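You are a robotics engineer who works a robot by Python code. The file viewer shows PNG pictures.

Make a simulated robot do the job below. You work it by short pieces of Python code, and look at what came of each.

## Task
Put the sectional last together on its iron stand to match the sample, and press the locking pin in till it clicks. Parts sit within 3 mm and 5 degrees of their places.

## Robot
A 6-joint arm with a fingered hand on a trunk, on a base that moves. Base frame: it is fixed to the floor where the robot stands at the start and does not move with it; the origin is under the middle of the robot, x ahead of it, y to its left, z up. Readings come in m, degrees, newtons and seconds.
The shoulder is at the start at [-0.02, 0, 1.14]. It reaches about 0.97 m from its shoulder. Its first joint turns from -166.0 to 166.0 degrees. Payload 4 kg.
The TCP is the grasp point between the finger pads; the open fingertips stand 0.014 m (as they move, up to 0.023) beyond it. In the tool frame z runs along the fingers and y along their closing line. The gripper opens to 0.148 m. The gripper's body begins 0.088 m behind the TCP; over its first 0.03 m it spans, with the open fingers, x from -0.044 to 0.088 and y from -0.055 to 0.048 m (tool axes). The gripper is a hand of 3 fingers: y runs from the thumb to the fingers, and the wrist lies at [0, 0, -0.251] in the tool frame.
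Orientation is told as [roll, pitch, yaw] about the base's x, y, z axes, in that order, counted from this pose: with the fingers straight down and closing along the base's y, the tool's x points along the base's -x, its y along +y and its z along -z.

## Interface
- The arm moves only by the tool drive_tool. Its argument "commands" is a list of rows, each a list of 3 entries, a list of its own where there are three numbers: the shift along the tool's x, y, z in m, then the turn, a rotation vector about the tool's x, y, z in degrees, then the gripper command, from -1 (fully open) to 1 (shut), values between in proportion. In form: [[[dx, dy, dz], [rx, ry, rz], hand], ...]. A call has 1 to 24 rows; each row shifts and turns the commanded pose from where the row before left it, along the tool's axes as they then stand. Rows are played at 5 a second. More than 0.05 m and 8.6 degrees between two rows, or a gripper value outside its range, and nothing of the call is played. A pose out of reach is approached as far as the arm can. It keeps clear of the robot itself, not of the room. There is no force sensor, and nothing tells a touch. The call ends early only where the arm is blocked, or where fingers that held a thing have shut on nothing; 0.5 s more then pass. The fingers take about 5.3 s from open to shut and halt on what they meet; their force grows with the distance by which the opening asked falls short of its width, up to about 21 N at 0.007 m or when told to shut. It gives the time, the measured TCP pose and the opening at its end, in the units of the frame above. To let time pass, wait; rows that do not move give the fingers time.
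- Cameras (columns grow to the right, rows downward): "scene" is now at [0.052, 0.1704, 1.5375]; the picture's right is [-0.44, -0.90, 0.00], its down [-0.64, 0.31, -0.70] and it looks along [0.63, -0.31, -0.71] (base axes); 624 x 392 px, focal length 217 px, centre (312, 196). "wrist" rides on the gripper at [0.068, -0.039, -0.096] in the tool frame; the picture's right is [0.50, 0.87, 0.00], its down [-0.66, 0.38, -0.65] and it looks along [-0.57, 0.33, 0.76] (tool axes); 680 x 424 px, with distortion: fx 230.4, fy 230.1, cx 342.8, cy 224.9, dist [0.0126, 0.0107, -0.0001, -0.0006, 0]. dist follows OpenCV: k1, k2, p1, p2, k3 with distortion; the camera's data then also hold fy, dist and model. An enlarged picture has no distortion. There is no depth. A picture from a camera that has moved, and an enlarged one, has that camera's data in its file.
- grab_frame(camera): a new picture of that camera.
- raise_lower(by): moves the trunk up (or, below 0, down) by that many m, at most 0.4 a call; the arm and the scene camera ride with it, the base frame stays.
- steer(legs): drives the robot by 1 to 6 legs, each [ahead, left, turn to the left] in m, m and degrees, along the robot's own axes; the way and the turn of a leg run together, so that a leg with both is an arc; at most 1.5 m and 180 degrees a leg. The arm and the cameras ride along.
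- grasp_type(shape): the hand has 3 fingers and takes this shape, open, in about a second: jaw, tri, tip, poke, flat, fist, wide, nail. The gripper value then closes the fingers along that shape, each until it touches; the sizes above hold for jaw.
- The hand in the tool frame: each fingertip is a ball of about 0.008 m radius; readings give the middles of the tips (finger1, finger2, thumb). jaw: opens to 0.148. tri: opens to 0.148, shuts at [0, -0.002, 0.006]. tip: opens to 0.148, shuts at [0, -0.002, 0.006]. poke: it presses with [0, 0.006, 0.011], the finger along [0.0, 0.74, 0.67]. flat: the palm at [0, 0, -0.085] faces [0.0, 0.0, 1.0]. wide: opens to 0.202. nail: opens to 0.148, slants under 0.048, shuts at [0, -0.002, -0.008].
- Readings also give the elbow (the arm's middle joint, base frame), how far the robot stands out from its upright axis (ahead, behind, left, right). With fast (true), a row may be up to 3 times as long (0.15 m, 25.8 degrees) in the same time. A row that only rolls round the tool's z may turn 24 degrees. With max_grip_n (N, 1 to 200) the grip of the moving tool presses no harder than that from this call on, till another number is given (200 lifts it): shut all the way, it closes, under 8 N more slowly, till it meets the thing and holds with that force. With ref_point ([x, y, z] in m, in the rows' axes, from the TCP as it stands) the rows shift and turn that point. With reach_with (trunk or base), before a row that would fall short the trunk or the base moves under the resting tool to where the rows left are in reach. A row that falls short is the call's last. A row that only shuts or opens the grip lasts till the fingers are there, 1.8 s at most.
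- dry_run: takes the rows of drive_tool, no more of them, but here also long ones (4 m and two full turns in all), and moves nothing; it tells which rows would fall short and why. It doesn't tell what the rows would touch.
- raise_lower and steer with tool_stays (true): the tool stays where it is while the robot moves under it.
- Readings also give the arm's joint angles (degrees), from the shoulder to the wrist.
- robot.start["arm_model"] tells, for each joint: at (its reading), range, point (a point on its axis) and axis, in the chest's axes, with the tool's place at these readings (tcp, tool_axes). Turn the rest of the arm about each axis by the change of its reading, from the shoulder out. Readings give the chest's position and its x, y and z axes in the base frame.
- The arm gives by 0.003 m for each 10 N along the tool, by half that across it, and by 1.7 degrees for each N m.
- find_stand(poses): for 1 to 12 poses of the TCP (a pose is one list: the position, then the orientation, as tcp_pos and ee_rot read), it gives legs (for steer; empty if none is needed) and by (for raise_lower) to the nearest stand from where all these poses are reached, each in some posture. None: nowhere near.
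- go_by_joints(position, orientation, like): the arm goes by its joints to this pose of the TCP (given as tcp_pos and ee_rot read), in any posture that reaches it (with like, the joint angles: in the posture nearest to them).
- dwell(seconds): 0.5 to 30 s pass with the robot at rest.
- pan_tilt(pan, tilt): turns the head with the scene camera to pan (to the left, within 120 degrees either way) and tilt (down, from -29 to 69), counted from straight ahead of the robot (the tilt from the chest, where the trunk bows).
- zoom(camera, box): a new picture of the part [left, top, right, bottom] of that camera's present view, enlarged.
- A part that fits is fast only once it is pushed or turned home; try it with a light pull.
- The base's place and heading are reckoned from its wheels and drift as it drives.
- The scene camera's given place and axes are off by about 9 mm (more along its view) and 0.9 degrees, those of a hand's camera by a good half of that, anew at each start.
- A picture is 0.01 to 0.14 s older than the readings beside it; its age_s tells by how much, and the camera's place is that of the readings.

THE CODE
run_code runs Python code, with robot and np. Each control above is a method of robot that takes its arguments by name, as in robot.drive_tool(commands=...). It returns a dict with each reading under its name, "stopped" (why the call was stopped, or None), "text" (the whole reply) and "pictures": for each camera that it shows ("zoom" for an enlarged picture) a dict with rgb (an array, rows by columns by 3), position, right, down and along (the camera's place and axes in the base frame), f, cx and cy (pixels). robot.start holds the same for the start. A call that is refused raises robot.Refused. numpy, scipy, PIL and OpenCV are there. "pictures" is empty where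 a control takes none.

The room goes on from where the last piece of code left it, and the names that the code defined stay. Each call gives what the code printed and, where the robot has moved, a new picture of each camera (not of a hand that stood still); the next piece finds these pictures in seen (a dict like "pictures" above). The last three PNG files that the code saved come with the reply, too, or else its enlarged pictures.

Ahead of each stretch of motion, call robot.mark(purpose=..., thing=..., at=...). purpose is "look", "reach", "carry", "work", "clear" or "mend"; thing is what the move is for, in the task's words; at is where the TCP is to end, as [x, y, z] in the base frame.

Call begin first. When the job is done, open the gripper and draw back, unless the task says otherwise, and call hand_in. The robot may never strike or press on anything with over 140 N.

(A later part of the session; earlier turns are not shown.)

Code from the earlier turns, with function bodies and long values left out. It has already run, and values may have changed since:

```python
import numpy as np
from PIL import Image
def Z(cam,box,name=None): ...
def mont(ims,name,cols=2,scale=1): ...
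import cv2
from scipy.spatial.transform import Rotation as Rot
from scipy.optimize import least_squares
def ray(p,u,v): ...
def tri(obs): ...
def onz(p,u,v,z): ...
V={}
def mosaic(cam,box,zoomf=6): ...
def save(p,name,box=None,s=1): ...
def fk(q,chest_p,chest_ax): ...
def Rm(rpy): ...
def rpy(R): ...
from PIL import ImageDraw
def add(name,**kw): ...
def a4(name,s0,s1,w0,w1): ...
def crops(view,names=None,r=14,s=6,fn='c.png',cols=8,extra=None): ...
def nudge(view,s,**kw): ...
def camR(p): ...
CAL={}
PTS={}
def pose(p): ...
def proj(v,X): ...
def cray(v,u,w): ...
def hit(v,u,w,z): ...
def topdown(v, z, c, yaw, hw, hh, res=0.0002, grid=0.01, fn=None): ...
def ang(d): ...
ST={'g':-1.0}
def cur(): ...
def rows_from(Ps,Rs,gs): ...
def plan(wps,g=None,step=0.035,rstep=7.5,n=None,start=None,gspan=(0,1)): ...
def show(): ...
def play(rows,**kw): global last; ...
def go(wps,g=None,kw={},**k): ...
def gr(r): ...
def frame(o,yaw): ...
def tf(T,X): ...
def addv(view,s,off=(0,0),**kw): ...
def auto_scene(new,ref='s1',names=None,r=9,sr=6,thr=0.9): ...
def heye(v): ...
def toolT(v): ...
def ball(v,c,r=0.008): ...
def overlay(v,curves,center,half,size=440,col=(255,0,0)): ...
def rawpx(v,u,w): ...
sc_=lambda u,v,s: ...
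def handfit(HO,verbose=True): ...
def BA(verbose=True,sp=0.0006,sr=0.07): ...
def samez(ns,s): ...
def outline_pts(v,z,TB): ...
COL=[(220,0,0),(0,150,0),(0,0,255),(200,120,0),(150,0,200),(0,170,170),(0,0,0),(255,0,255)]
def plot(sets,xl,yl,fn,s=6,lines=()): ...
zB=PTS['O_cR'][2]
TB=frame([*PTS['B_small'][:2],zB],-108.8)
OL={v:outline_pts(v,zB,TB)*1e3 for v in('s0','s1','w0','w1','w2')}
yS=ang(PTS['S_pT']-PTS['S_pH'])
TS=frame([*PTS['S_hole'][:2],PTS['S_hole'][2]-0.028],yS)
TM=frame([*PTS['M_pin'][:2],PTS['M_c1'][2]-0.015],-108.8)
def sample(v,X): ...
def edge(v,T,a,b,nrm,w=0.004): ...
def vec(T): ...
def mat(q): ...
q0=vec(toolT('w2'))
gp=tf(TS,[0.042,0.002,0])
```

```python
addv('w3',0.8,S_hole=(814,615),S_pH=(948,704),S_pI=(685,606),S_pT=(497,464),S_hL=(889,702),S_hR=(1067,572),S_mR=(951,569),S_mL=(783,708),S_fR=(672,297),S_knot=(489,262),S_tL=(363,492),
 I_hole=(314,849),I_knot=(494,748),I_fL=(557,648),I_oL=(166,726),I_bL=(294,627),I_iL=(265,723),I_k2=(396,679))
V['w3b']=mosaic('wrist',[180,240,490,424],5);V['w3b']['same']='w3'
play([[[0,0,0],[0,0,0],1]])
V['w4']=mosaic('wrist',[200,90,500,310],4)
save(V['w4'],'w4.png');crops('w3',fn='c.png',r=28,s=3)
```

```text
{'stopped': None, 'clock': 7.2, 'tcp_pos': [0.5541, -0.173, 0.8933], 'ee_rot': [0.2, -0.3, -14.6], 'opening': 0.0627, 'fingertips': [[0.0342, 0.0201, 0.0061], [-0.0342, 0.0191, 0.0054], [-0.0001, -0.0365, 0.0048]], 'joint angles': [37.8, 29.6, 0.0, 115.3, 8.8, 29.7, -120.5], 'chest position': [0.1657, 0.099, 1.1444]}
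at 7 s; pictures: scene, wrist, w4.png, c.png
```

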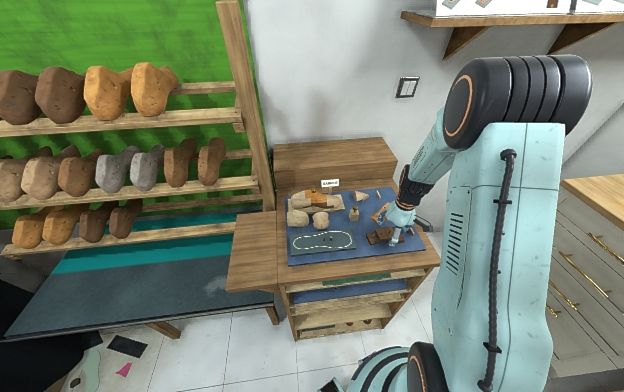

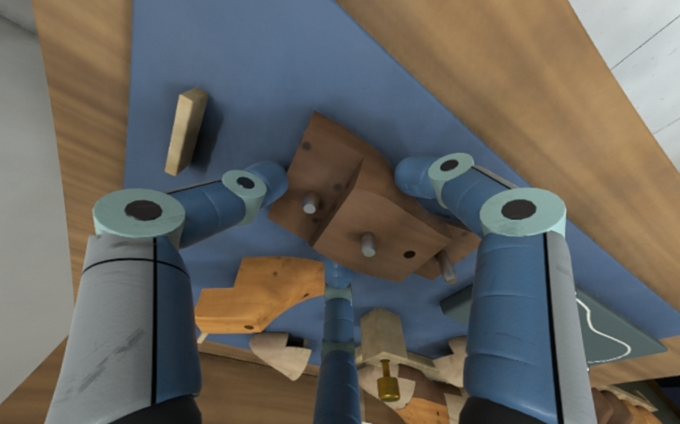

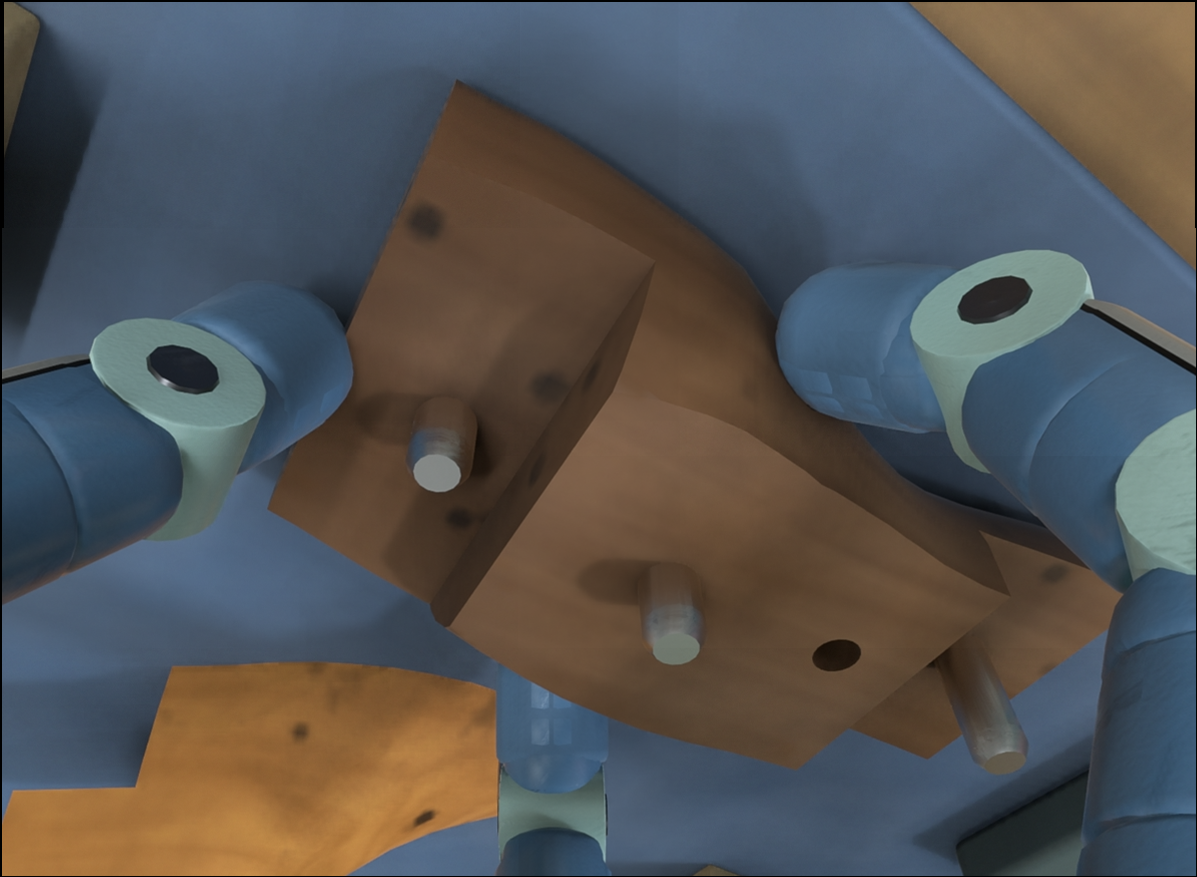

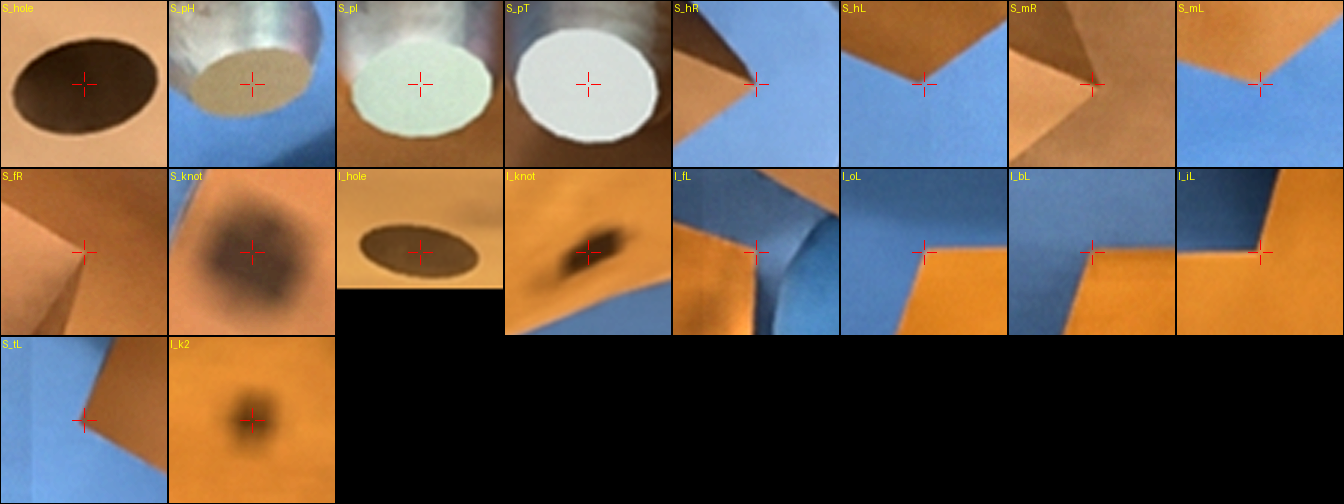

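```python
nudge('w3',3,S_hole=(1,2),S_pH=(-1,-2),S_pI=(2,5),S_pT=(-2,2),S_hR=(0,1),S_hL=(-3,0),S_mR=(6,4),S_mL=(-3,0),S_knot=(0,5),I_hole=(-1,-1),I_knot=(2,0),I_fL=(0,-2),I_oL=(0,-5),I_bL=(-2,-5),I_iL=(-2,0),S_tL=(-5,1))
add('I_tL',w2=None,s1=None)
BA()
yS=ang(PTS['S_pT']-PTS['S_pH']);TS=frame([*PTS['S_hole'][:2],PTS['S_hole'][2]-0.028],yS)
MOD={n:tf(np.linalg.inv(TS),PTS[n]) for n in PTS if n[:2]=='S_'}
for n in MOD: print(n,(MOD[n]*1e3).round(2))
def pnp(obs,T0,prior=None,verbose=True):
    """obs: list of (view,name,(u,v))"""
    def mk(x):
        D=np.eye(4);D[:3,:3]=Rot.from_rotvec(x[3:]).as_matrix();D[:3,3]=x[:3];return T0@D
    def res(x):
        T=mk(x);out=[]
        for v,n,px in obs:
            X=tf(T,MOD[n]);R,P=pose(v);d=np.linalg.norm(X-P)
            out.append((proj(v,X)-px)/V[v]['f']/np.hypot(0.5/1300,0.00012/d))
        if prior: out.append(x/np.r_[[prior[0]]*3,[np.radians(prior[1])]*3])
        return np.concatenate(out)
    s=least_squares(res,np.zeros(6),x_scale=1e-3,loss='soft_l1',f_scale=2)
    if verbose: print('pnp res',np.linalg.norm(s.fun[:2*len(obs)].reshape(-1,2),axis=1).round(1))
    return mk(s.x)
def ob(view,s=1,**kw): return [(view,n,np.array(sc_(*uv,s))) for n,uv in kw.items()]
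def desc(T): return (T[:3,3]*1e3).round(2),Rot.from_matrix(T[:3,:3]).as_euler('xyz',degrees=True).round(2)
inv=np.linalg.inv
o4=ob('w4',S_hole=(836.5,655.5),S_pH=(1003,763),S_pI=(676.5,648),S_pT=(437,473),S_hL=(929,758),S_mR=(1011,595),S_mL=(798,769),S_fR=(655,261),S_knot=(425,221),S_tL=(268,508))
Ts=pnp(o4,TS);print(desc(inv(TS)@Ts))
G=inv(toolT('w4'))@Ts
zB=PTS['O_cR'][2];TB=frame([*PTS['B_small'][:2],zB],-108.9);print(TB[:3,3],ang(PTS['B_big']-PTS['B_small']))
def tr(x=0,y=0,z=0):
    T=np.eye(4);T[:3,3]=[x,y,z];return T
q0=vec(toolT('w4'));qh=vec(TB@tr(-0.0149,0,0.024)@inv(G));print(q0,qh)
```

```text
rms px 0.65 cost 284 n 309
wrist [3.29 1.7  1.21] [ 0.28 -0.07  0.02] sd [1.13 1.16 1.16] [0.11 0.19 0.25]
  bad B_big w0 [0.  2.3]
  bad H_k2 s0 [2.1 1. ]
  bad M_c3 s1 [-1.3 -1.4]
  bad M_c5 s0 [-0.  -1.9]
S_hole [ 0.  0. 28.]
S_pH [-28.75   0.03  35.73]
S_pI [27.83  0.06 38.77]
S_pT [60.73  0.03 25.18]
S_hR [-45.56 -23.49  14.31]
S_hL [-45.04  23.7   14.97]
S_mR [-12.07 -20.12  28.35]
S_mL [-12.24  24.06  28.12]
S_fR [ 49.56 -31.82  16.25]
S_knot [ 73.59 -23.12  15.35]
S_fL [49.   30.1  16.64]
S_tL [76.26 25.7  14.11]
pnp res [0.9 3.2 0.7 1.4 0.5 2.3 1.2 1.1 0.9 0.5]
(array([-0.65, -1.35, -0.25]), array([-0.29, -0.42,  0.69]))
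[0.6359 0.0585 0.8893] -108.56378140088476
[  0.5541  -0.1731   0.8924   0.1309  -0.2821 -14.5052] [  0.6294   0.0294   0.9313   0.5539  -0.5699 -19.4393]
at 7 s; pictures: none, as the robot has not moved
```

```python
qf=vec(TB@tr(-0.0149,0,0)@inv(G))
robot.mark(purpose='carry',thing='sole section onto the iron stand',at=[float(x) for x in qf[:3]])
qh[2]+=0.002
a=q0.copy();a[2]+=0.03
b=q0*0.7+qh*0.3;b[2]=0.946
c=q0*0.2+qh*0.8;c[2]=0.946
go([a,b,c,qh],start=q0,step=0.028)
V['w5']=mosaic('wrist',[130,40,680,400],4)
V['s5']=mosaic('scene',[275,172,445,280])
save(V['w5'],'w5.png',s=0.75);save(V['s5'],'s5.png',box=(0,100,620,600),s=2)
```

```text
STOPPED clock: 8.2
tcp_pos: [0.5626, -0.1469, 0.9396]
ee_rot: [0.0, -0.4, -15.0]
opening: 0.0773
shape: jaw
fingertips: [[0.0116, 0.0059, 0.0017], [-0.0124, 0.0071, 0.0038], [0.0, -0.0179, 0.004]]
joint angles: [34.9, 22.9, 0.0, 116.4, 6.8, 35.0, -115.0]
elbow: [0.3832, -0.0041, 1.4482]
joints allow a turn about the tool's z of: [280.0, -50.0]
trunk travel left (down, up): [-0.288, 0.029]
robot x, y, heading: [0.2132, 0.1018, 0.3]
stands out: [0.407, 0.267, 0.36, 0.312]
chest position: [0.1658, 0.0997, 1.1444]
chest axes: [[0.9931, 0.0041, -0.1169], [-0.0042, 1.0, -0.0005], [0.1169, 0.001, 0.9931]]
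head pan, tilt: [-26.1, 45.4]
stopped in row 4: the held thing left the tool; the commanded pose is now the measured one
{'stopped': 'stopped in row 4: the held thing left the tool; the commanded pose is now the measured one', 'clock': 8.2, 'tcp_pos': [0.5626, -0.1469, 0.9396], 'ee_rot': [0.0, -0.4, -15.0], 'opening': 0.0773, 'fingertips': [[0.0116, 0.0059, 0.0017], [-0.0124, 0.0071, 0.0038], [0.0, -0.0179, 0.004]], 'joint angles': [34.9, 22.9, 0.0, 116.4, 6.8, 35.0, -115.0], 'chest position': [0.1658, 0.0997, 1.1444]}
at 11 s; pictures: scene, wrist, w5.png, s5.png
```

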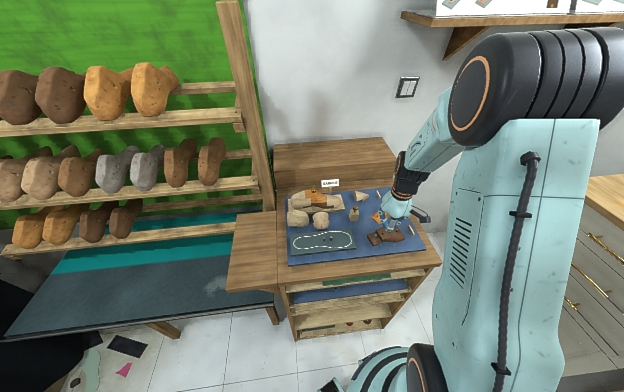

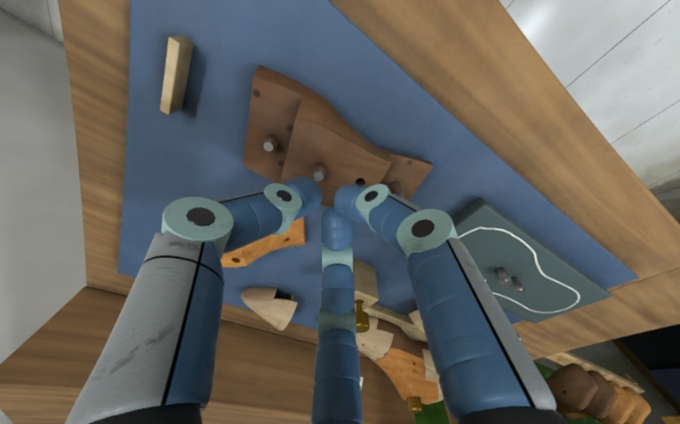

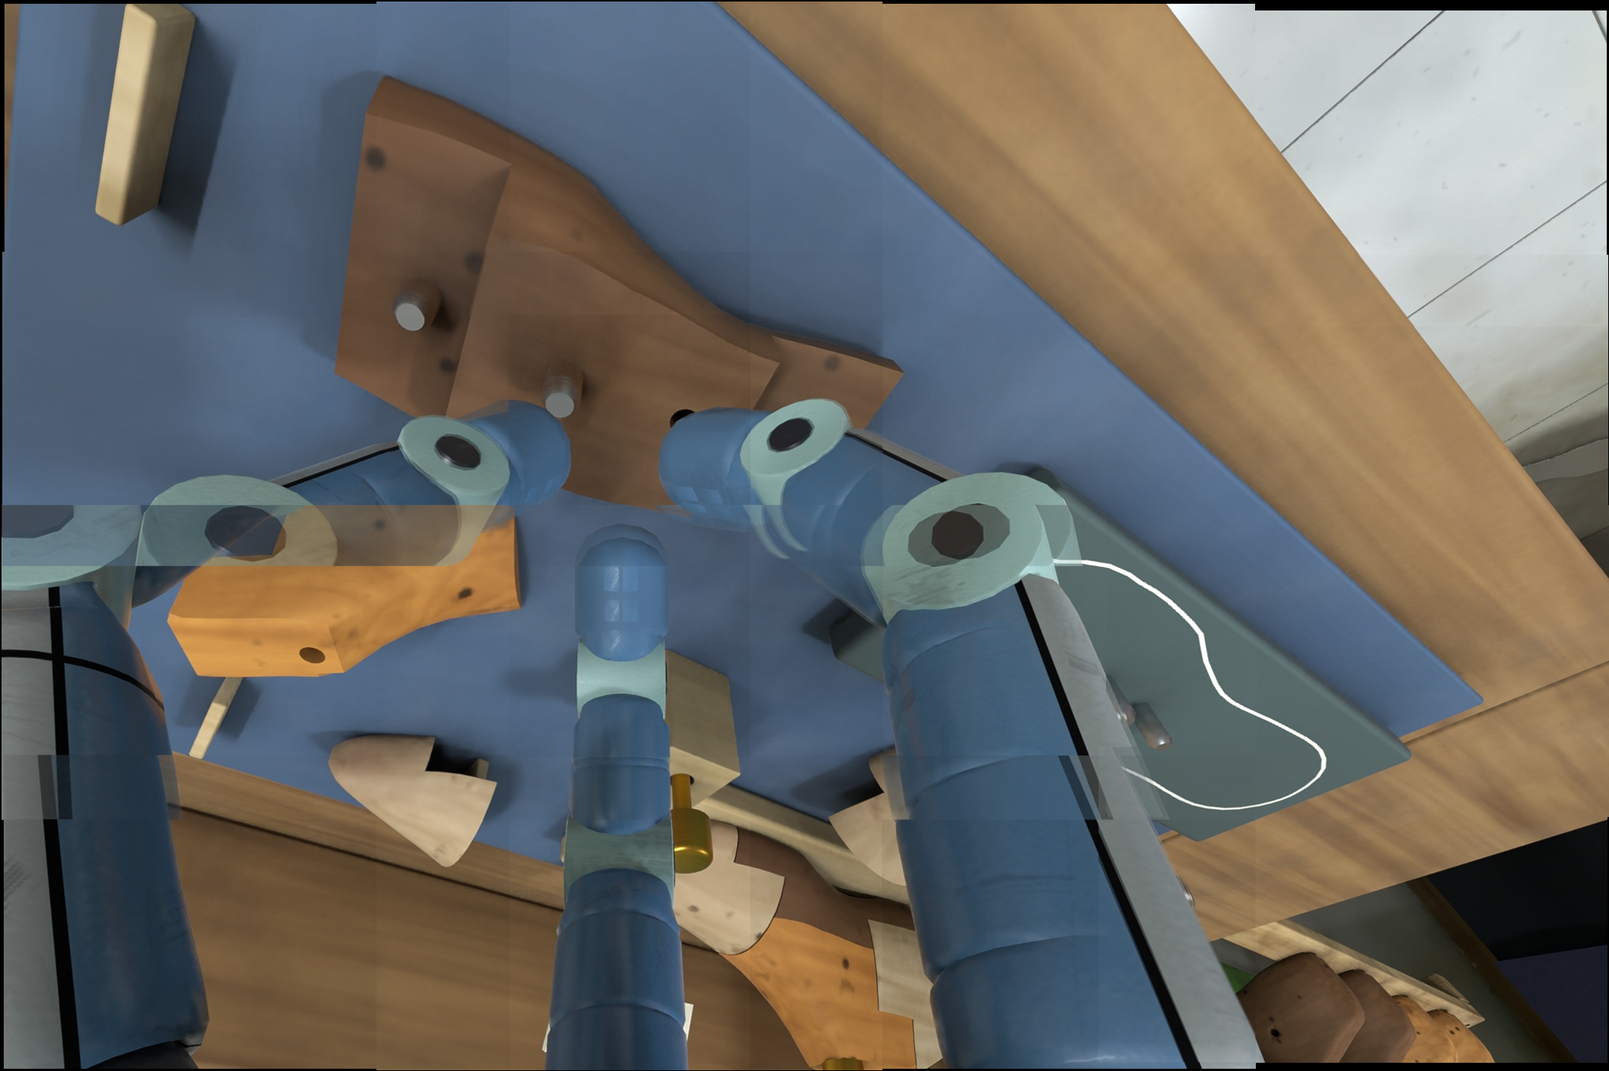

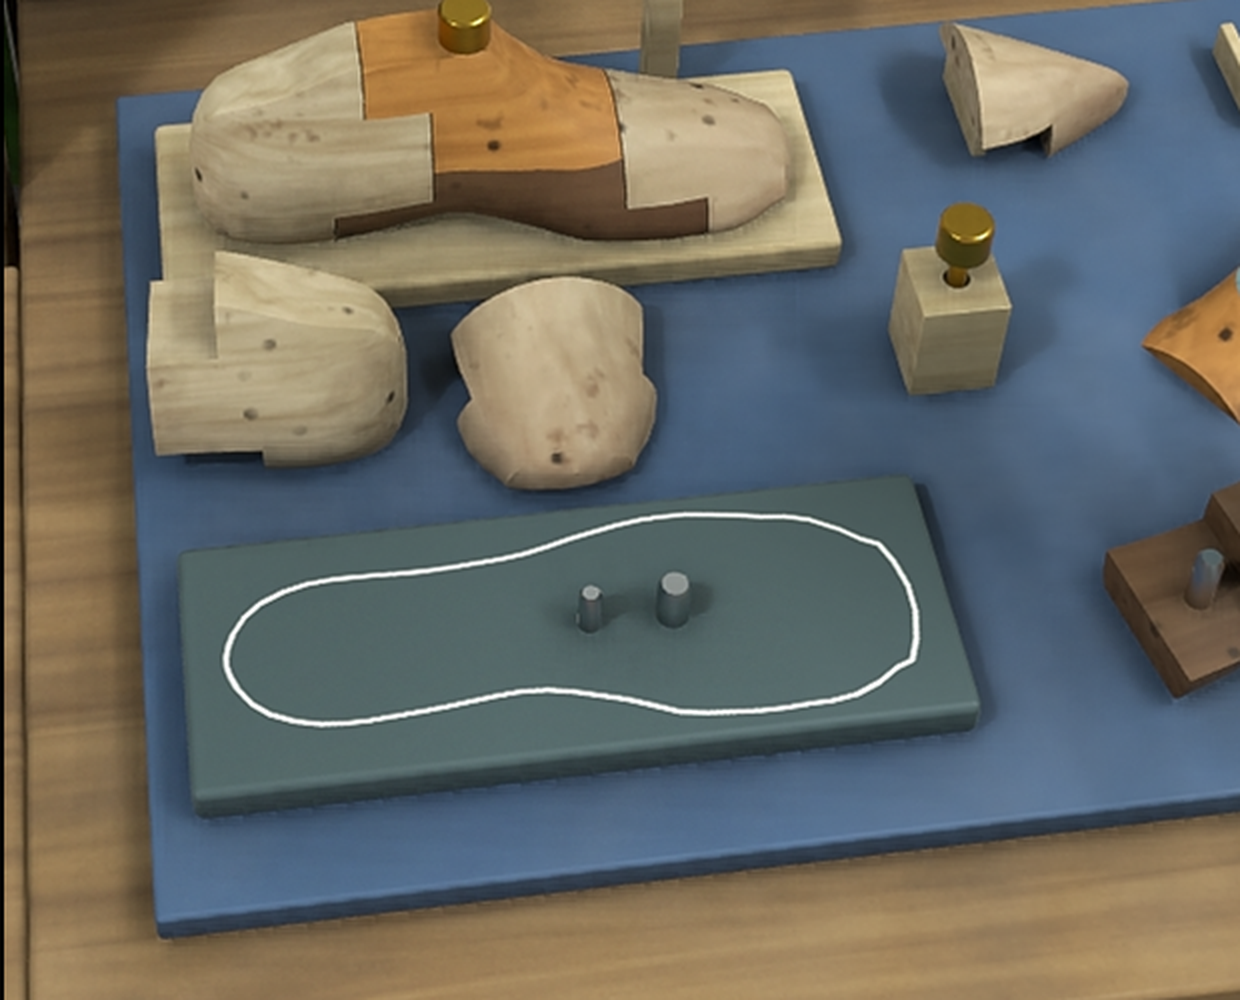

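```python
r=robot.grab_frame(camera='wrist');print(r['text'])
V['w5']=mosaic('wrist',[130,40,680,400],4)
V['s5']=mosaic('scene',[275,172,445,280])
save(V['w5'],'w5.png',s=0.75);save(V['s5'],'s5.png',box=(480,80,1000,520),s=2)
sh=auto_scene('s5')
T4=toolT('w4');tp=tf(T4,V['w4']['read']['fingertips']);print('tips in sole frame',tf(inv(Ts),tp)*1e3)
T3=toolT('w3');tp3=tf(T3,V['w3']['read']['fingertips'])
mont([overlay('w4',[ball('w4',t)],t,0.02) for t in tp]+[overlay('w3',[ball('w3',t)],t,0.02) for t in tp3],'m1.png',cols=3)
```

```text
taken
s5 n 25 shift [0.1891 0.5486] sd [0.2565 0.2043]
tips in sole frame [[ 24.0101 -30.7344  11.7432]
 [ 25.6605  37.6429  13.1138]
 [ 80.9403   3.022   12.8371]]
at 11 s; pictures: w5.png, s5.png, m1.png
```

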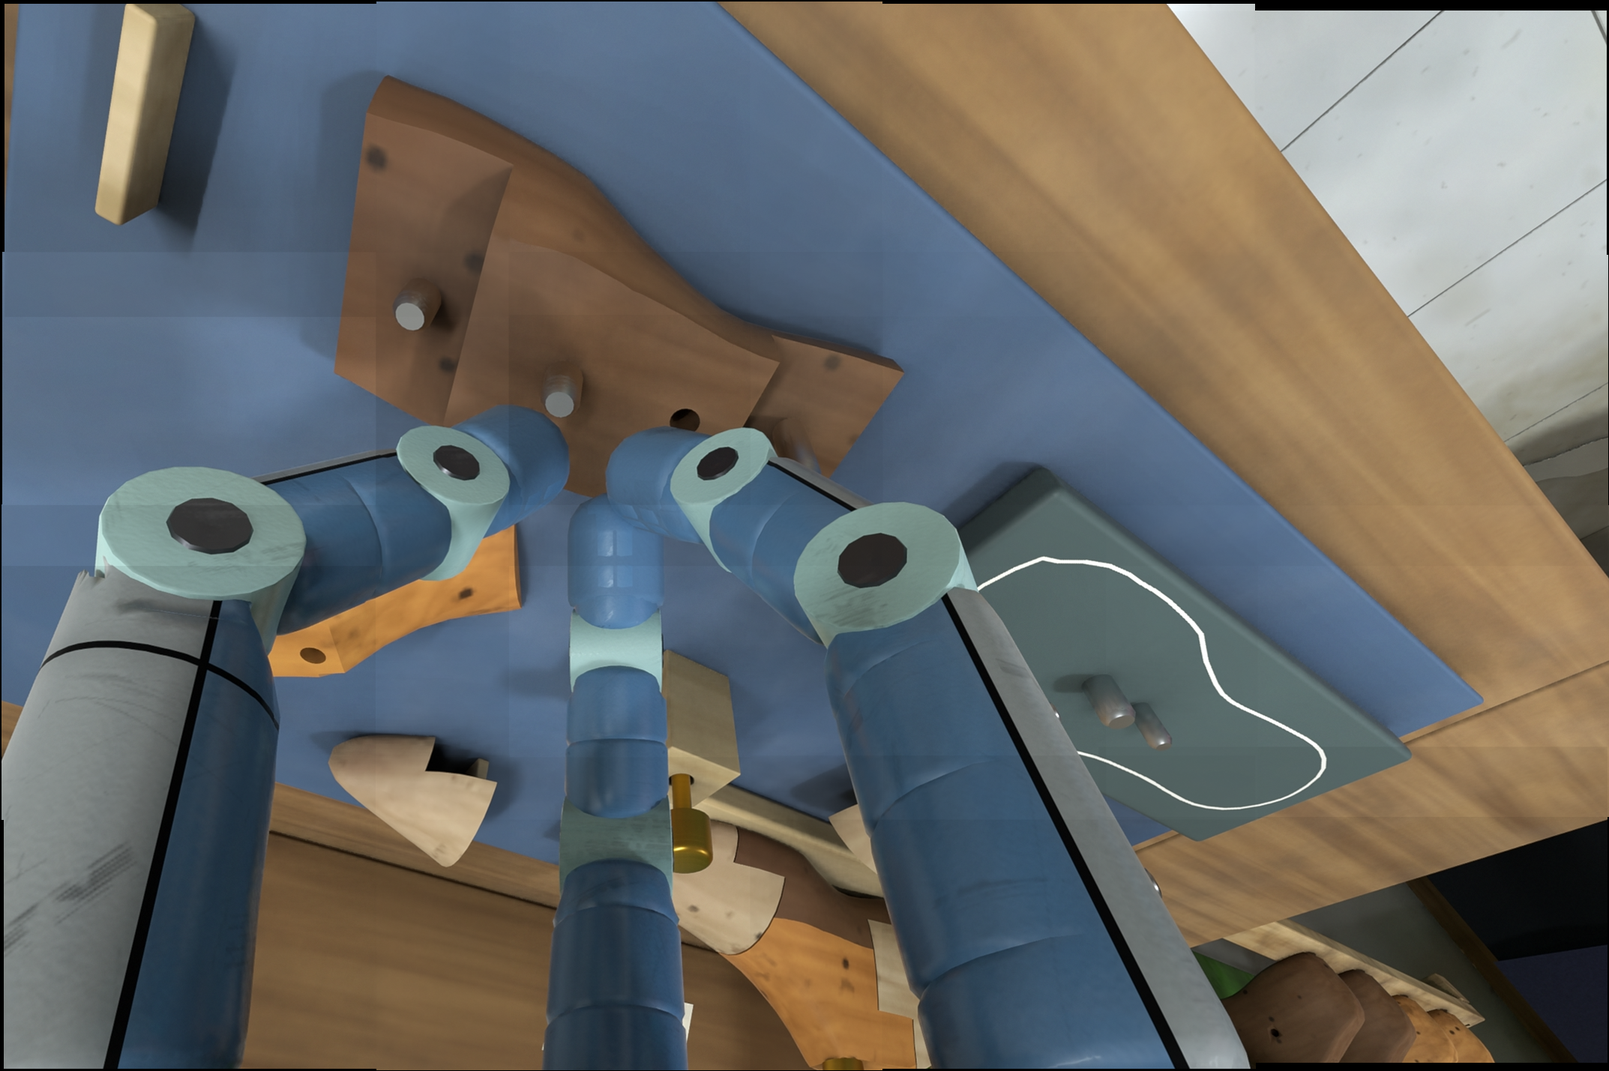

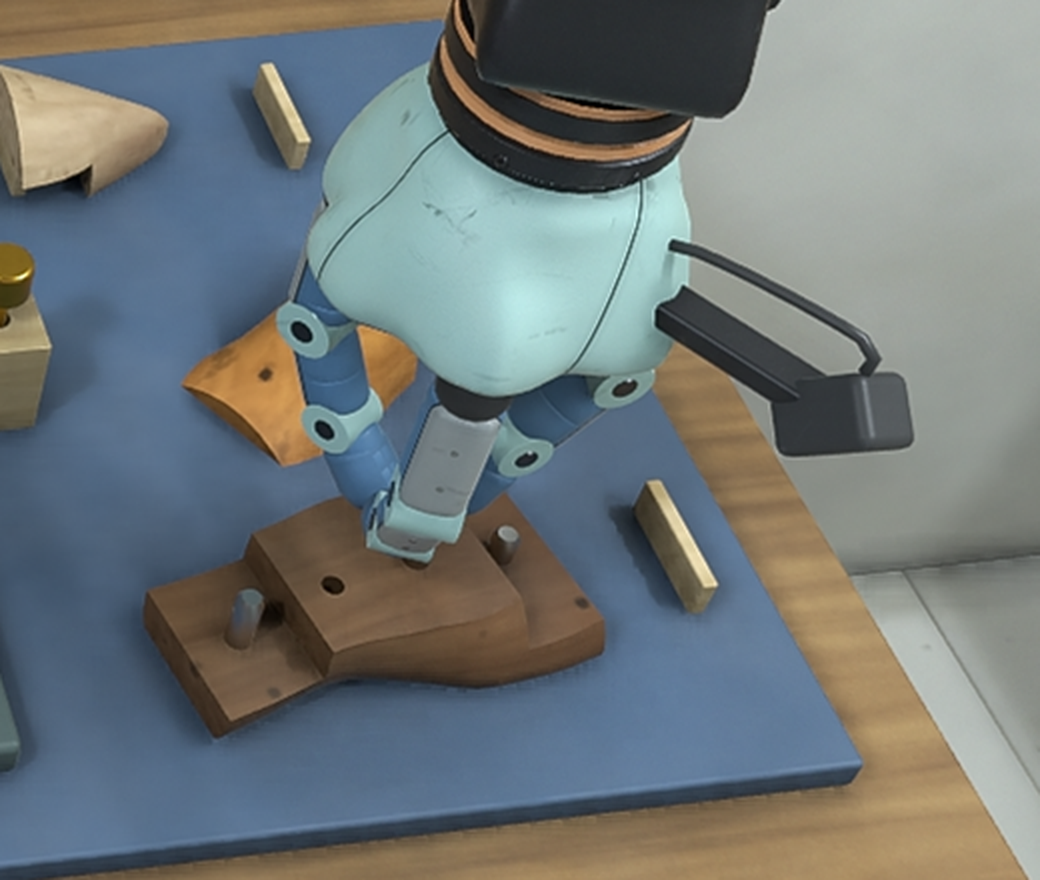

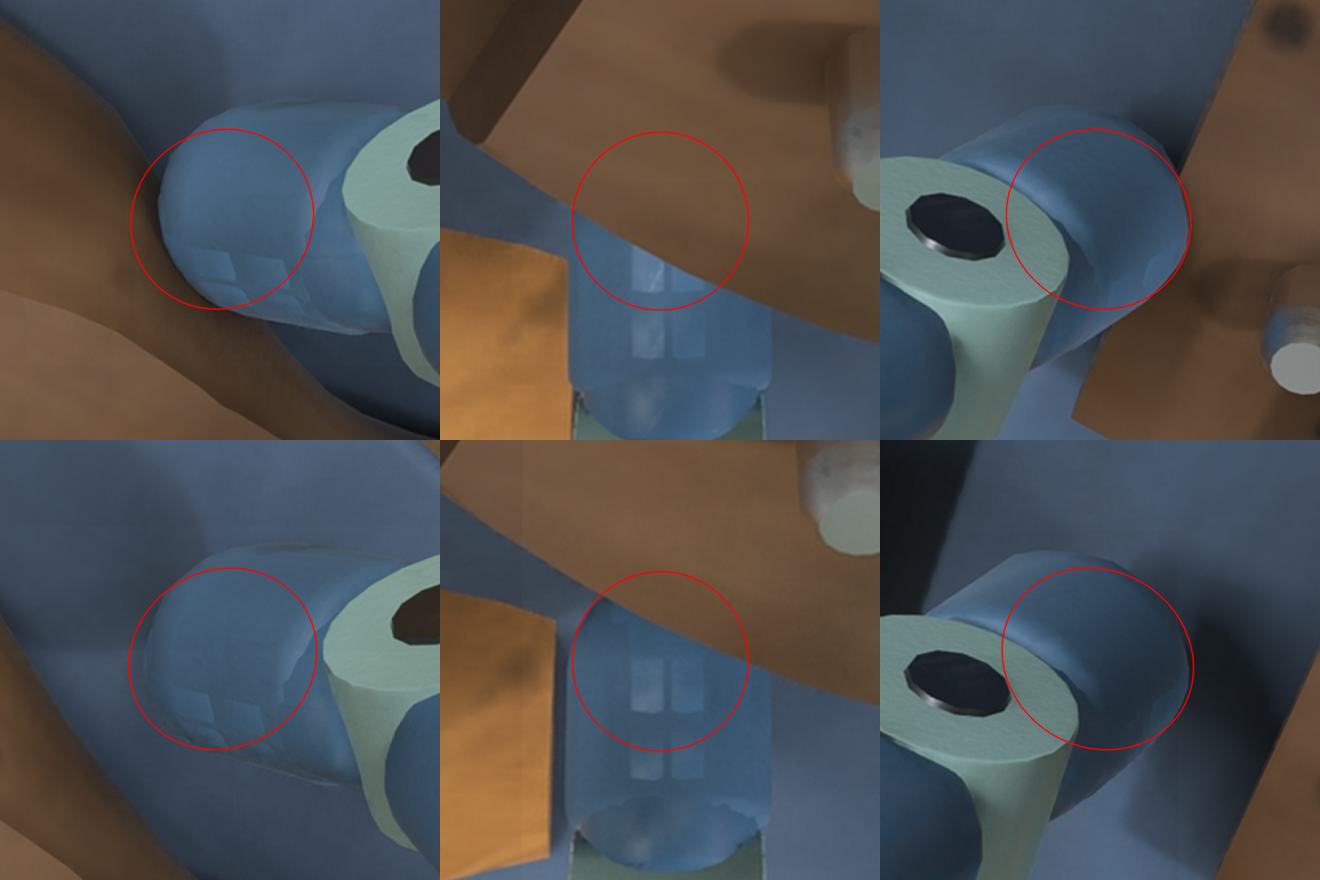

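```python
V['s5']['same']='s1';V['s5']['cx']+=sh[0];V['s5']['cy']+=sh[1]
addv('w5',0.75,I_hole=(312.5,655.5),I_knot=(464,593.5),O_cR=(1044,559),B_big=(1123,719),B_small=(1163,744),Q_b=(497,783),Q_i=(426,770),M_knot=(845,963),M_c1=(734,861),M_c2=(784,877),M_k2=(693,910),box_NL=(740,774),M_c3=(868,920))
addv('w3',0.8,S_k2=(587,397),S_k3=(515,502),S_k4=(989,553));addv('w2',.75,S_k2=(752,406),S_k3=(683,523));addv('w1',1,S_k2=(876,531),S_k3=(807,592),S_k4=(1100,699));addv('s1',1.5,S_k4=(904,630))
BA()
yS=ang(PTS['S_pT']-PTS['S_pH']);TS=frame([*PTS['S_hole'][:2],PTS['S_hole'][2]-0.028],yS)
MOD={n:tf(np.linalg.inv(TS),PTS[n]) for n in PTS if n[:2]=='S_'}
for n in('S_k2','S_k3','S_k4','S_pT','S_pH'): print(n,(MOD[n]*1e3).round(2))
print('z',TS[2,3],PTS['O_cR'][2],PTS['I_bL'][2],PTS['I_fL'][2],[PTS[n][2] for n in('mat_FR','mat_NL','mat_NR')])
o5=ob('w5',0.75,S_hole=(685,420.5),S_pI=(559.5,404),S_pT=(410,316.5),S_hR=(904,372.5),S_mR=(780,361),S_fR=(513,165),S_knot=(375.5,157),S_tL=(334,373),S_k2=(474,262),S_k3=(447,365),S_k4=(832,362))
Ts=pnp(o5,TS);print(desc(inv(TS)@Ts))
for v in('w2','w3','w5'): print(v,vec(toolT(v)),V[v]['tcp'],CAL['d'][v]*1e3)
def planeview(v,T,o,ex,ey,hw,hh,res=0.000125,grid=0.005,gain=1.0):
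    a=np.arange(-hw,hw,res);b=np.arange(hh,-hh,-res)
    X=np.array(o)+a[None,:,None]*np.array(ex)+b[:,None,None]*np.array(ey)
    im=Image.fromarray(np.clip(sample(v,tf(T,X))*gain,0,255).astype(np.uint8));d=ImageDraw.Draw(im,'RGBA')
    ox,oy=np.dot(o,ex),np.dot(o,ey)
    for g in np.arange(np.ceil((ox-hw)/grid),(ox+hw)/grid)*grid:
        x=(g-ox+hw)/res;d.line([x,0,x,im.height],fill=(255,255,0,60));d.text((x+2,1),'%d'%round(g*1e3),fill=(255,255,0))
    for g in np.arange(np.ceil((oy-hh)/grid),(oy+hh)/grid)*grid:
        y=(hh-g+oy)/res;d.line([0,y,im.width,y],fill=(255,255,0,60));d.text((1,y+1),'%d'%round(g*1e3),fill=(255,255,0))
    return np.array(im)
mont([planeview('w0',TS,[0.0762,0,0.015],[0,1,0],[0,0,1],0.04,0.022,gain=2),planeview('w0',TS,[0.0493,0,0.015],[0,1,0],[0,0,1],0.04,0.022,gain=2),
planeview('s1',TS,[-0.0453,0,0.015],[0,1,0],[0,0,1],0.04,0.022,gain=2),planeview('s1',TS,[-0.0121,0,0.015],[0,1,0],[0,0,1],0.04,0.022,gain=2)],'m1.png')
```

```text
rms px 0.68 cost 329 n 344
wrist [3.32 1.72 1.18] [ 0.31 -0.06  0.  ] sd [1.13 1.16 1.16] [0.1  0.18 0.24]
  bad B_big w5 [-2.1  1.6]
  bad H_k2 s0 [2.1 1. ]
  bad M_c3 s1 [-1.3 -1.5]
  bad M_c5 s0 [-0.  -1.9]
S_k2 [ 51.77 -11.35  15.14]
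S_k3 [52.43 13.37 15.19]
S_k4 [-28.42 -19.59  14.81]
S_pT [60.59  0.04 25.17]
S_pH [-28.68   0.04  35.71]
z 0.8748392719883507 0.8898563516467073 0.8750649297834159 0.8754009281774463 [np.float64(0.8735424171295962), np.float64(0.8734964237436488), np.float64(0.8734149942395344)]
pnp res [1.5 1.7 1.  0.5 1.7 2.2 1.2 0.5 1.8 0.9 0.2]
(array([ 3.02, -1.05, -0.27]), array([ 0.15, -0.18,  7.75]))
w2 [  0.5534  -0.1736   0.9749   0.0994   0.1828 -14.5353] [ 0.5526 -0.1746  0.9741] [-0.0108  0.0894 -0.4759 -0.3466  0.7089 -0.2038]
w3 [  0.5545  -0.1727   0.8937   0.0264  -0.3509 -14.4561] [ 0.554  -0.1728  0.8932] [ 0.1963  0.3463  1.231  -0.9212 -1.6001  0.31  ]
w5 [  0.5633  -0.1478   0.94     0.1799  -0.4537 -14.9614] [ 0.5626 -0.1469  0.9396] [ 0.3621  0.4933 -0.3954  0.3066 -0.1128  0.3064]
at 11 s; pictures: m1.png
```

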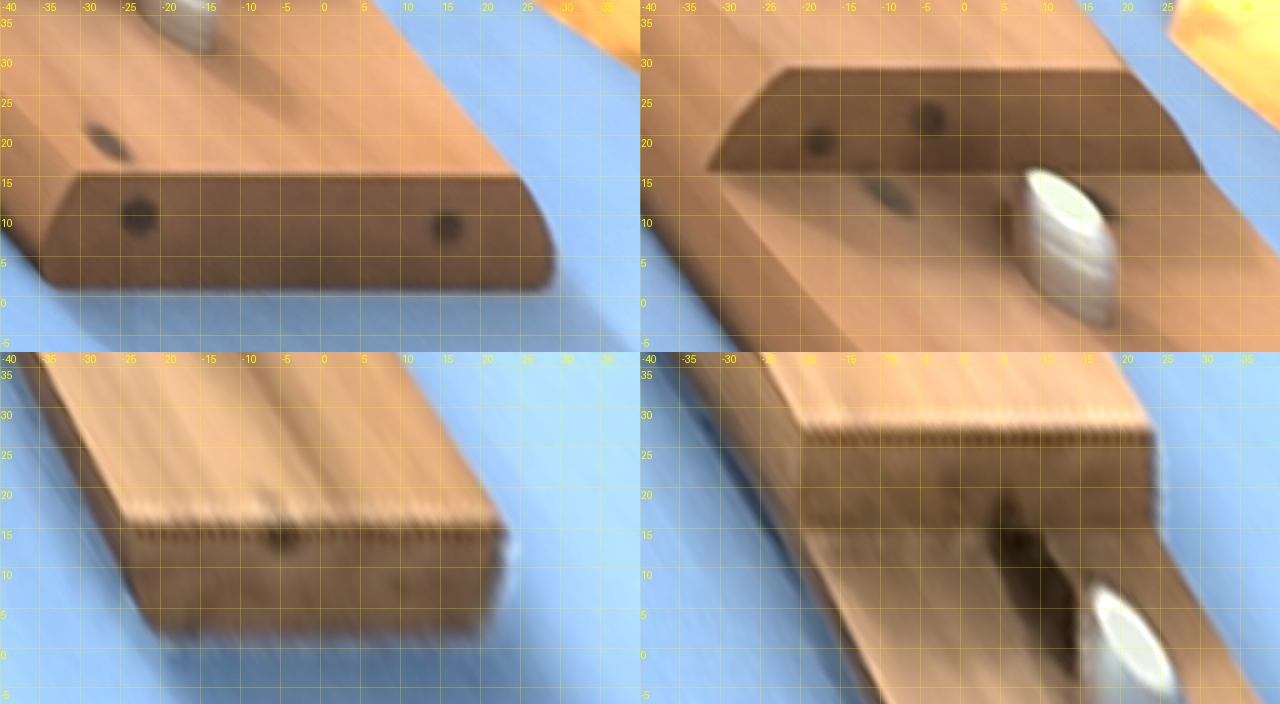

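```python
q0=vec(toolT('w5'));yS2=desc(Ts)[1][2]
gp=tf(Ts,[0.0435,0.003,0]);gp[2]=0.8887
robot.mark(purpose='mend',thing='sole section of the last (grip anew, lower)',at=[float(x) for x in gp])
ST['g']=gr(0.051)
r1,Q1=plan([[gp[0],gp[1],0.932,0,0,yS2+90]],start=q0,n=14)
r2,Q2=plan([[gp[0],gp[1],gp[2],0,0,yS2+90]],start=Q1[-1],n=5)
play(r1+r2);ST['yaw']=Q2[-1,5];print(Q2[-1])
V['w6']=mosaic('wrist',[150,60,540,340],4)
save(V['w6'],'w6.png',s=0.8)
```

```text
{'stopped': None, 'clock': 15.0, 'tcp_pos': [0.5579, -0.1765, 0.8894], 'ee_rot': [-0.1, 0.0, -6.7], 'opening': 0.0856, 'fingertips': [[0.0434, 0.0256, 0.0062], [-0.0441, 0.0243, 0.0056], [0.0006, -0.0506, 0.0059]], 'joint angles': [37.8, 30.8, 0.0, 114.0, 8.2, 30.2, -127.7], 'chest position': [0.1657, 0.099, 1.1444]}
[ 0.5583 -0.1768  0.8887  0.      0.     -6.87  ]
at 15 s; pictures: scene, wrist, w6.png
```

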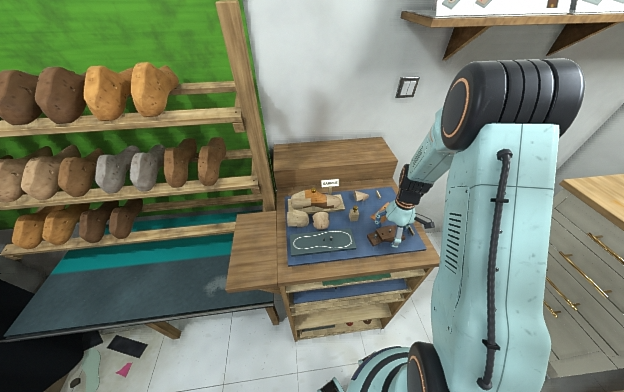

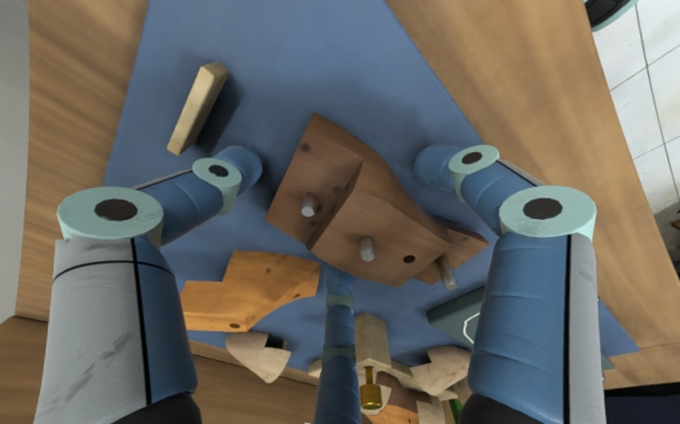

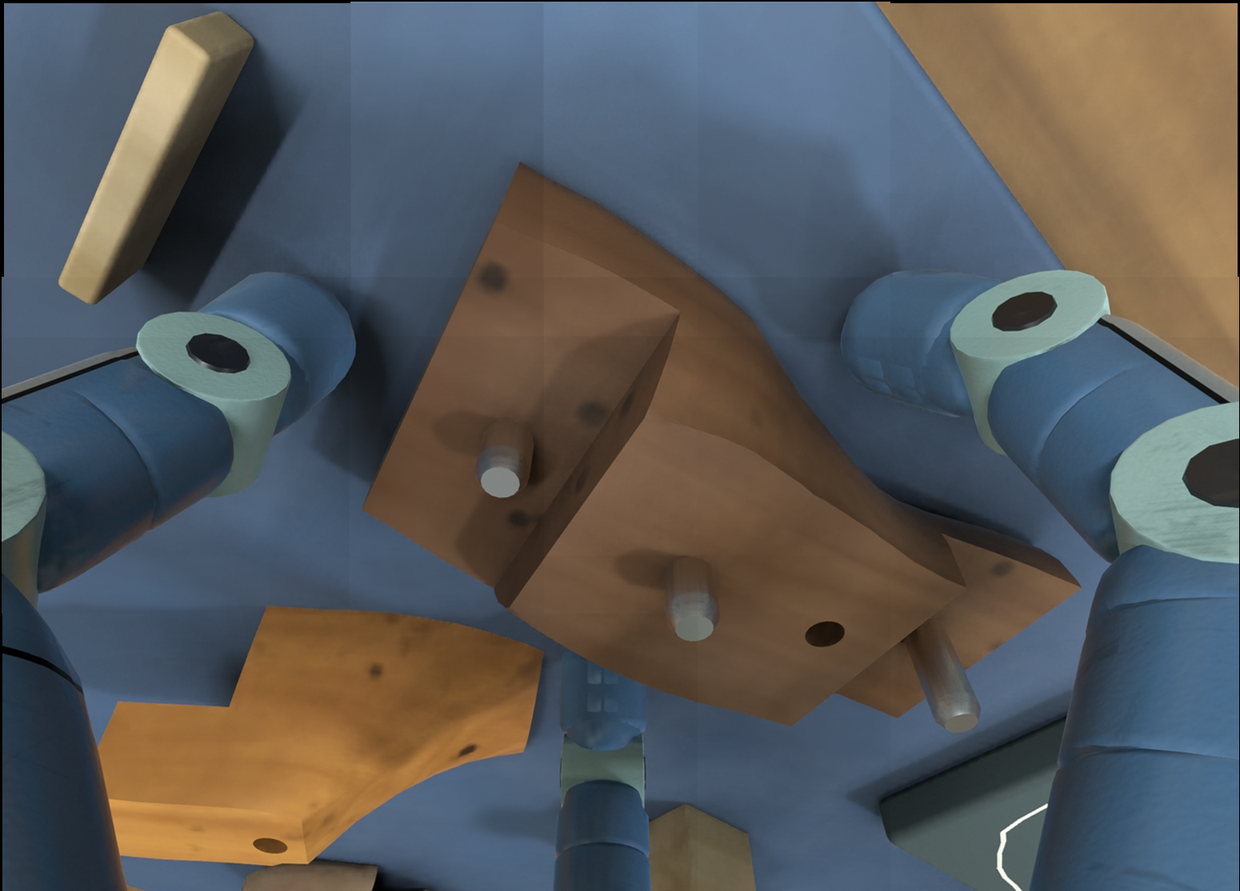

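```python
o6=ob('w6',0.8,S_hole=(824.5,634),S_pH=(960,723),S_pI=(694,627),S_pT=(500,481),S_hL=(898,717),S_hR=(1081,586),S_mR=(966,585),S_mL=(793,726),S_fR=(680,314),S_knot=(493,277),S_tL=(363,510),S_k2=(591,412),S_k3=(518,519),S_k4=(1002,569))
T6=pnp(o6,Ts);print('tool in sole',(inv(T6)@toolT('w6'))[:3,3]*1e3)
play([[[0,0,0],[0,0,0],1]],max_grip_n=12)
robot.mark(purpose='carry',thing='sole section onto the iron stand',at=[0.6293,0.0292,0.904])
play([[[0,0,-d],[0,0,0],1] for d in(0.002,0.004,0.005)])
V['w7']=mosaic('wrist',[200,90,500,310],4)
save(V['w7'],'w7.png')
```

```text
pnp res [0.7 2.2 0.4 0.3 0.9 0.7 4.2 2.5 1.2 1.6 1.1 1.6 0.8 1.6]
tool in sole [43.7477  3.0512 15.0921]
{'stopped': None, 'clock': 16.5, 'tcp_pos': [0.5579, -0.1766, 0.8895], 'ee_rot': [-0.1, 0.0, -6.7], 'opening': 0.0633, 'fingertips': [[0.0359, 0.0204, 0.0058], [-0.0358, 0.0206, 0.0069], [0.0, -0.0379, 0.0069]], 'joint angles': [37.8, 30.7, 0.0, 114.0, 8.2, 30.2, -127.7], 'chest position': [0.1657, 0.099, 1.1444]}
{'stopped': None, 'clock': 17.6, 'tcp_pos': [0.5581, -0.1776, 0.8998], 'ee_rot': [-0.2, 0.0, -6.7], 'opening': 0.0632, 'fingertips': [[0.0359, 0.0204, 0.0058], [-0.0358, 0.0206, 0.0069], [0.0002, -0.0384, 0.0049]], 'joint angles': [37.9, 29.4, 0.0, 114.0, 7.8, 31.5, -127.4], 'chest position': [0.1657, 0.099, 1.1444]}
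at 18 s; pictures: scene, wrist, w7.png
```

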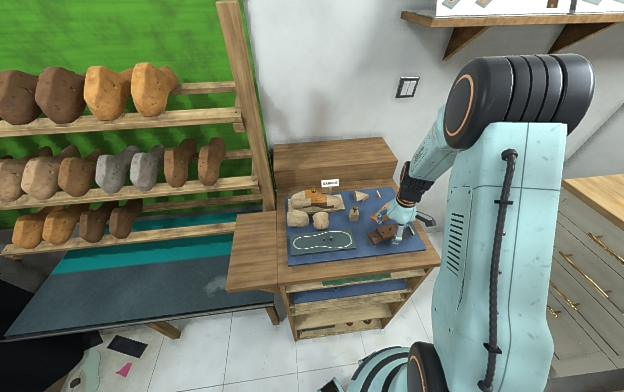

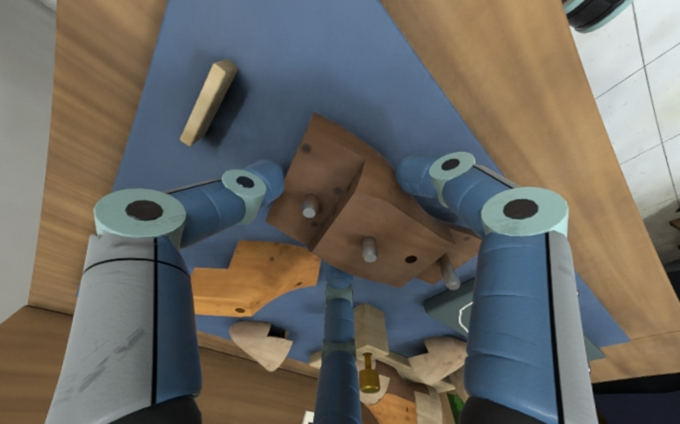

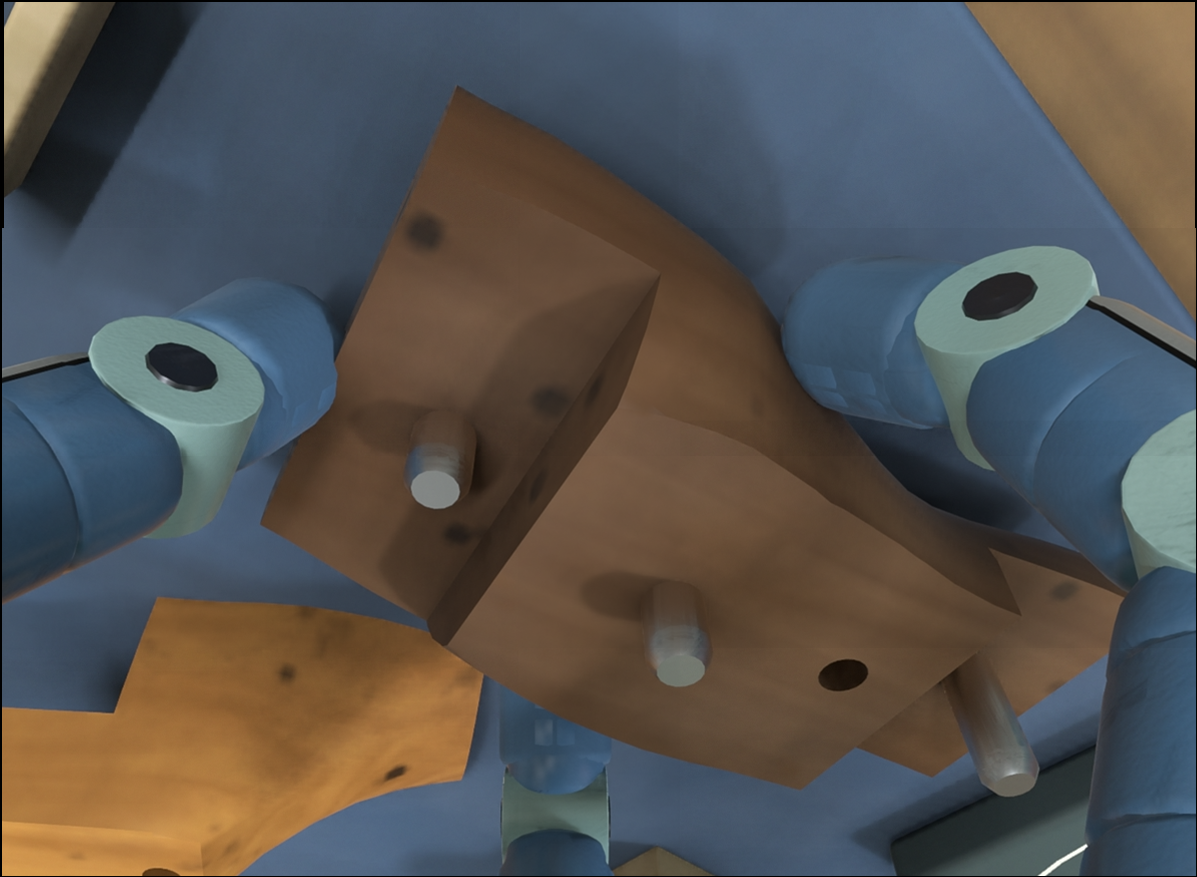

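```python
o7=ob('w7',S_hole=(843,675),S_pH=(1013,785),S_pI=(681,670.5),S_pT=(435,490),S_hL=(932,777),S_mR=(1022,615),S_mL=(802,790),S_knot=(424,231),S_tL=(261,523),S_k2=(550,401),S_k3=(457,534),S_k4=(1064,591))
T7=pnp(o7,Ts);print(desc(inv(T6)@T7))
G=inv(toolT('w7'))@T7;print('tool in sole',inv(G)[:3,3]*1e3)
zB=PTS['O_cR'][2];TB=frame([*PTS['B_small'][:2],zB],-108.9)
q0=vec(toolT('w7'));qh=vec(TB@tr(-0.0149,0,0.025)@inv(G));print(q0,qh)
assert abs(inv(G)[2,3]-0.015)<0.003
a=q0*0.95+qh*0.05;a[2]=0.922
b=q0*0.75+qh*0.25;b[2]=0.938
c=q0*0.2+qh*0.8;c[2]=0.938
go([a,b,c,qh],start=q0,step=0.022)
V['w8']=mosaic('wrist',[130,40,680,424],4)
V['s8']=mosaic('scene',[275,172,445,280])
save(V['w8'],'w8.png',s=0.75);save(V['s8'],'s8.png',box=(0,100,620,600),s=2)
```

```text
pnp res [0.3 1.5 0.7 1.5 0.7 2.8 1.8 1.3 1.2 0.5 0.2 0.4]
(array([-0.29, -1.34, 11.47]), array([-0.23, -0.81,  0.24]))
tool in sole [44.2814  3.7116 14.0166]
[ 0.5585 -0.1774  0.9003 -0.1002  0.0666 -6.7205] [  0.629    0.0286   0.9289   0.6594  -0.2164 -19.0217]
{'stopped': None, 'clock': 20.4, 'tcp_pos': [0.6288, 0.0287, 0.9278], 'ee_rot': [0.5, -0.3, -18.9], 'opening': 0.0629, 'fingertips': [[0.0362, 0.0206, 0.0055], [-0.0353, 0.0203, 0.0056], [-0.0002, -0.0363, 0.0049]], 'joint angles': [10.1, 22.9, 0.0, 117.3, 3.1, 32.9, -83.6], 'chest position': [0.1657, 0.0991, 1.1444]}
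at 20 s; pictures: scene, wrist, w8.png, s8.png
```

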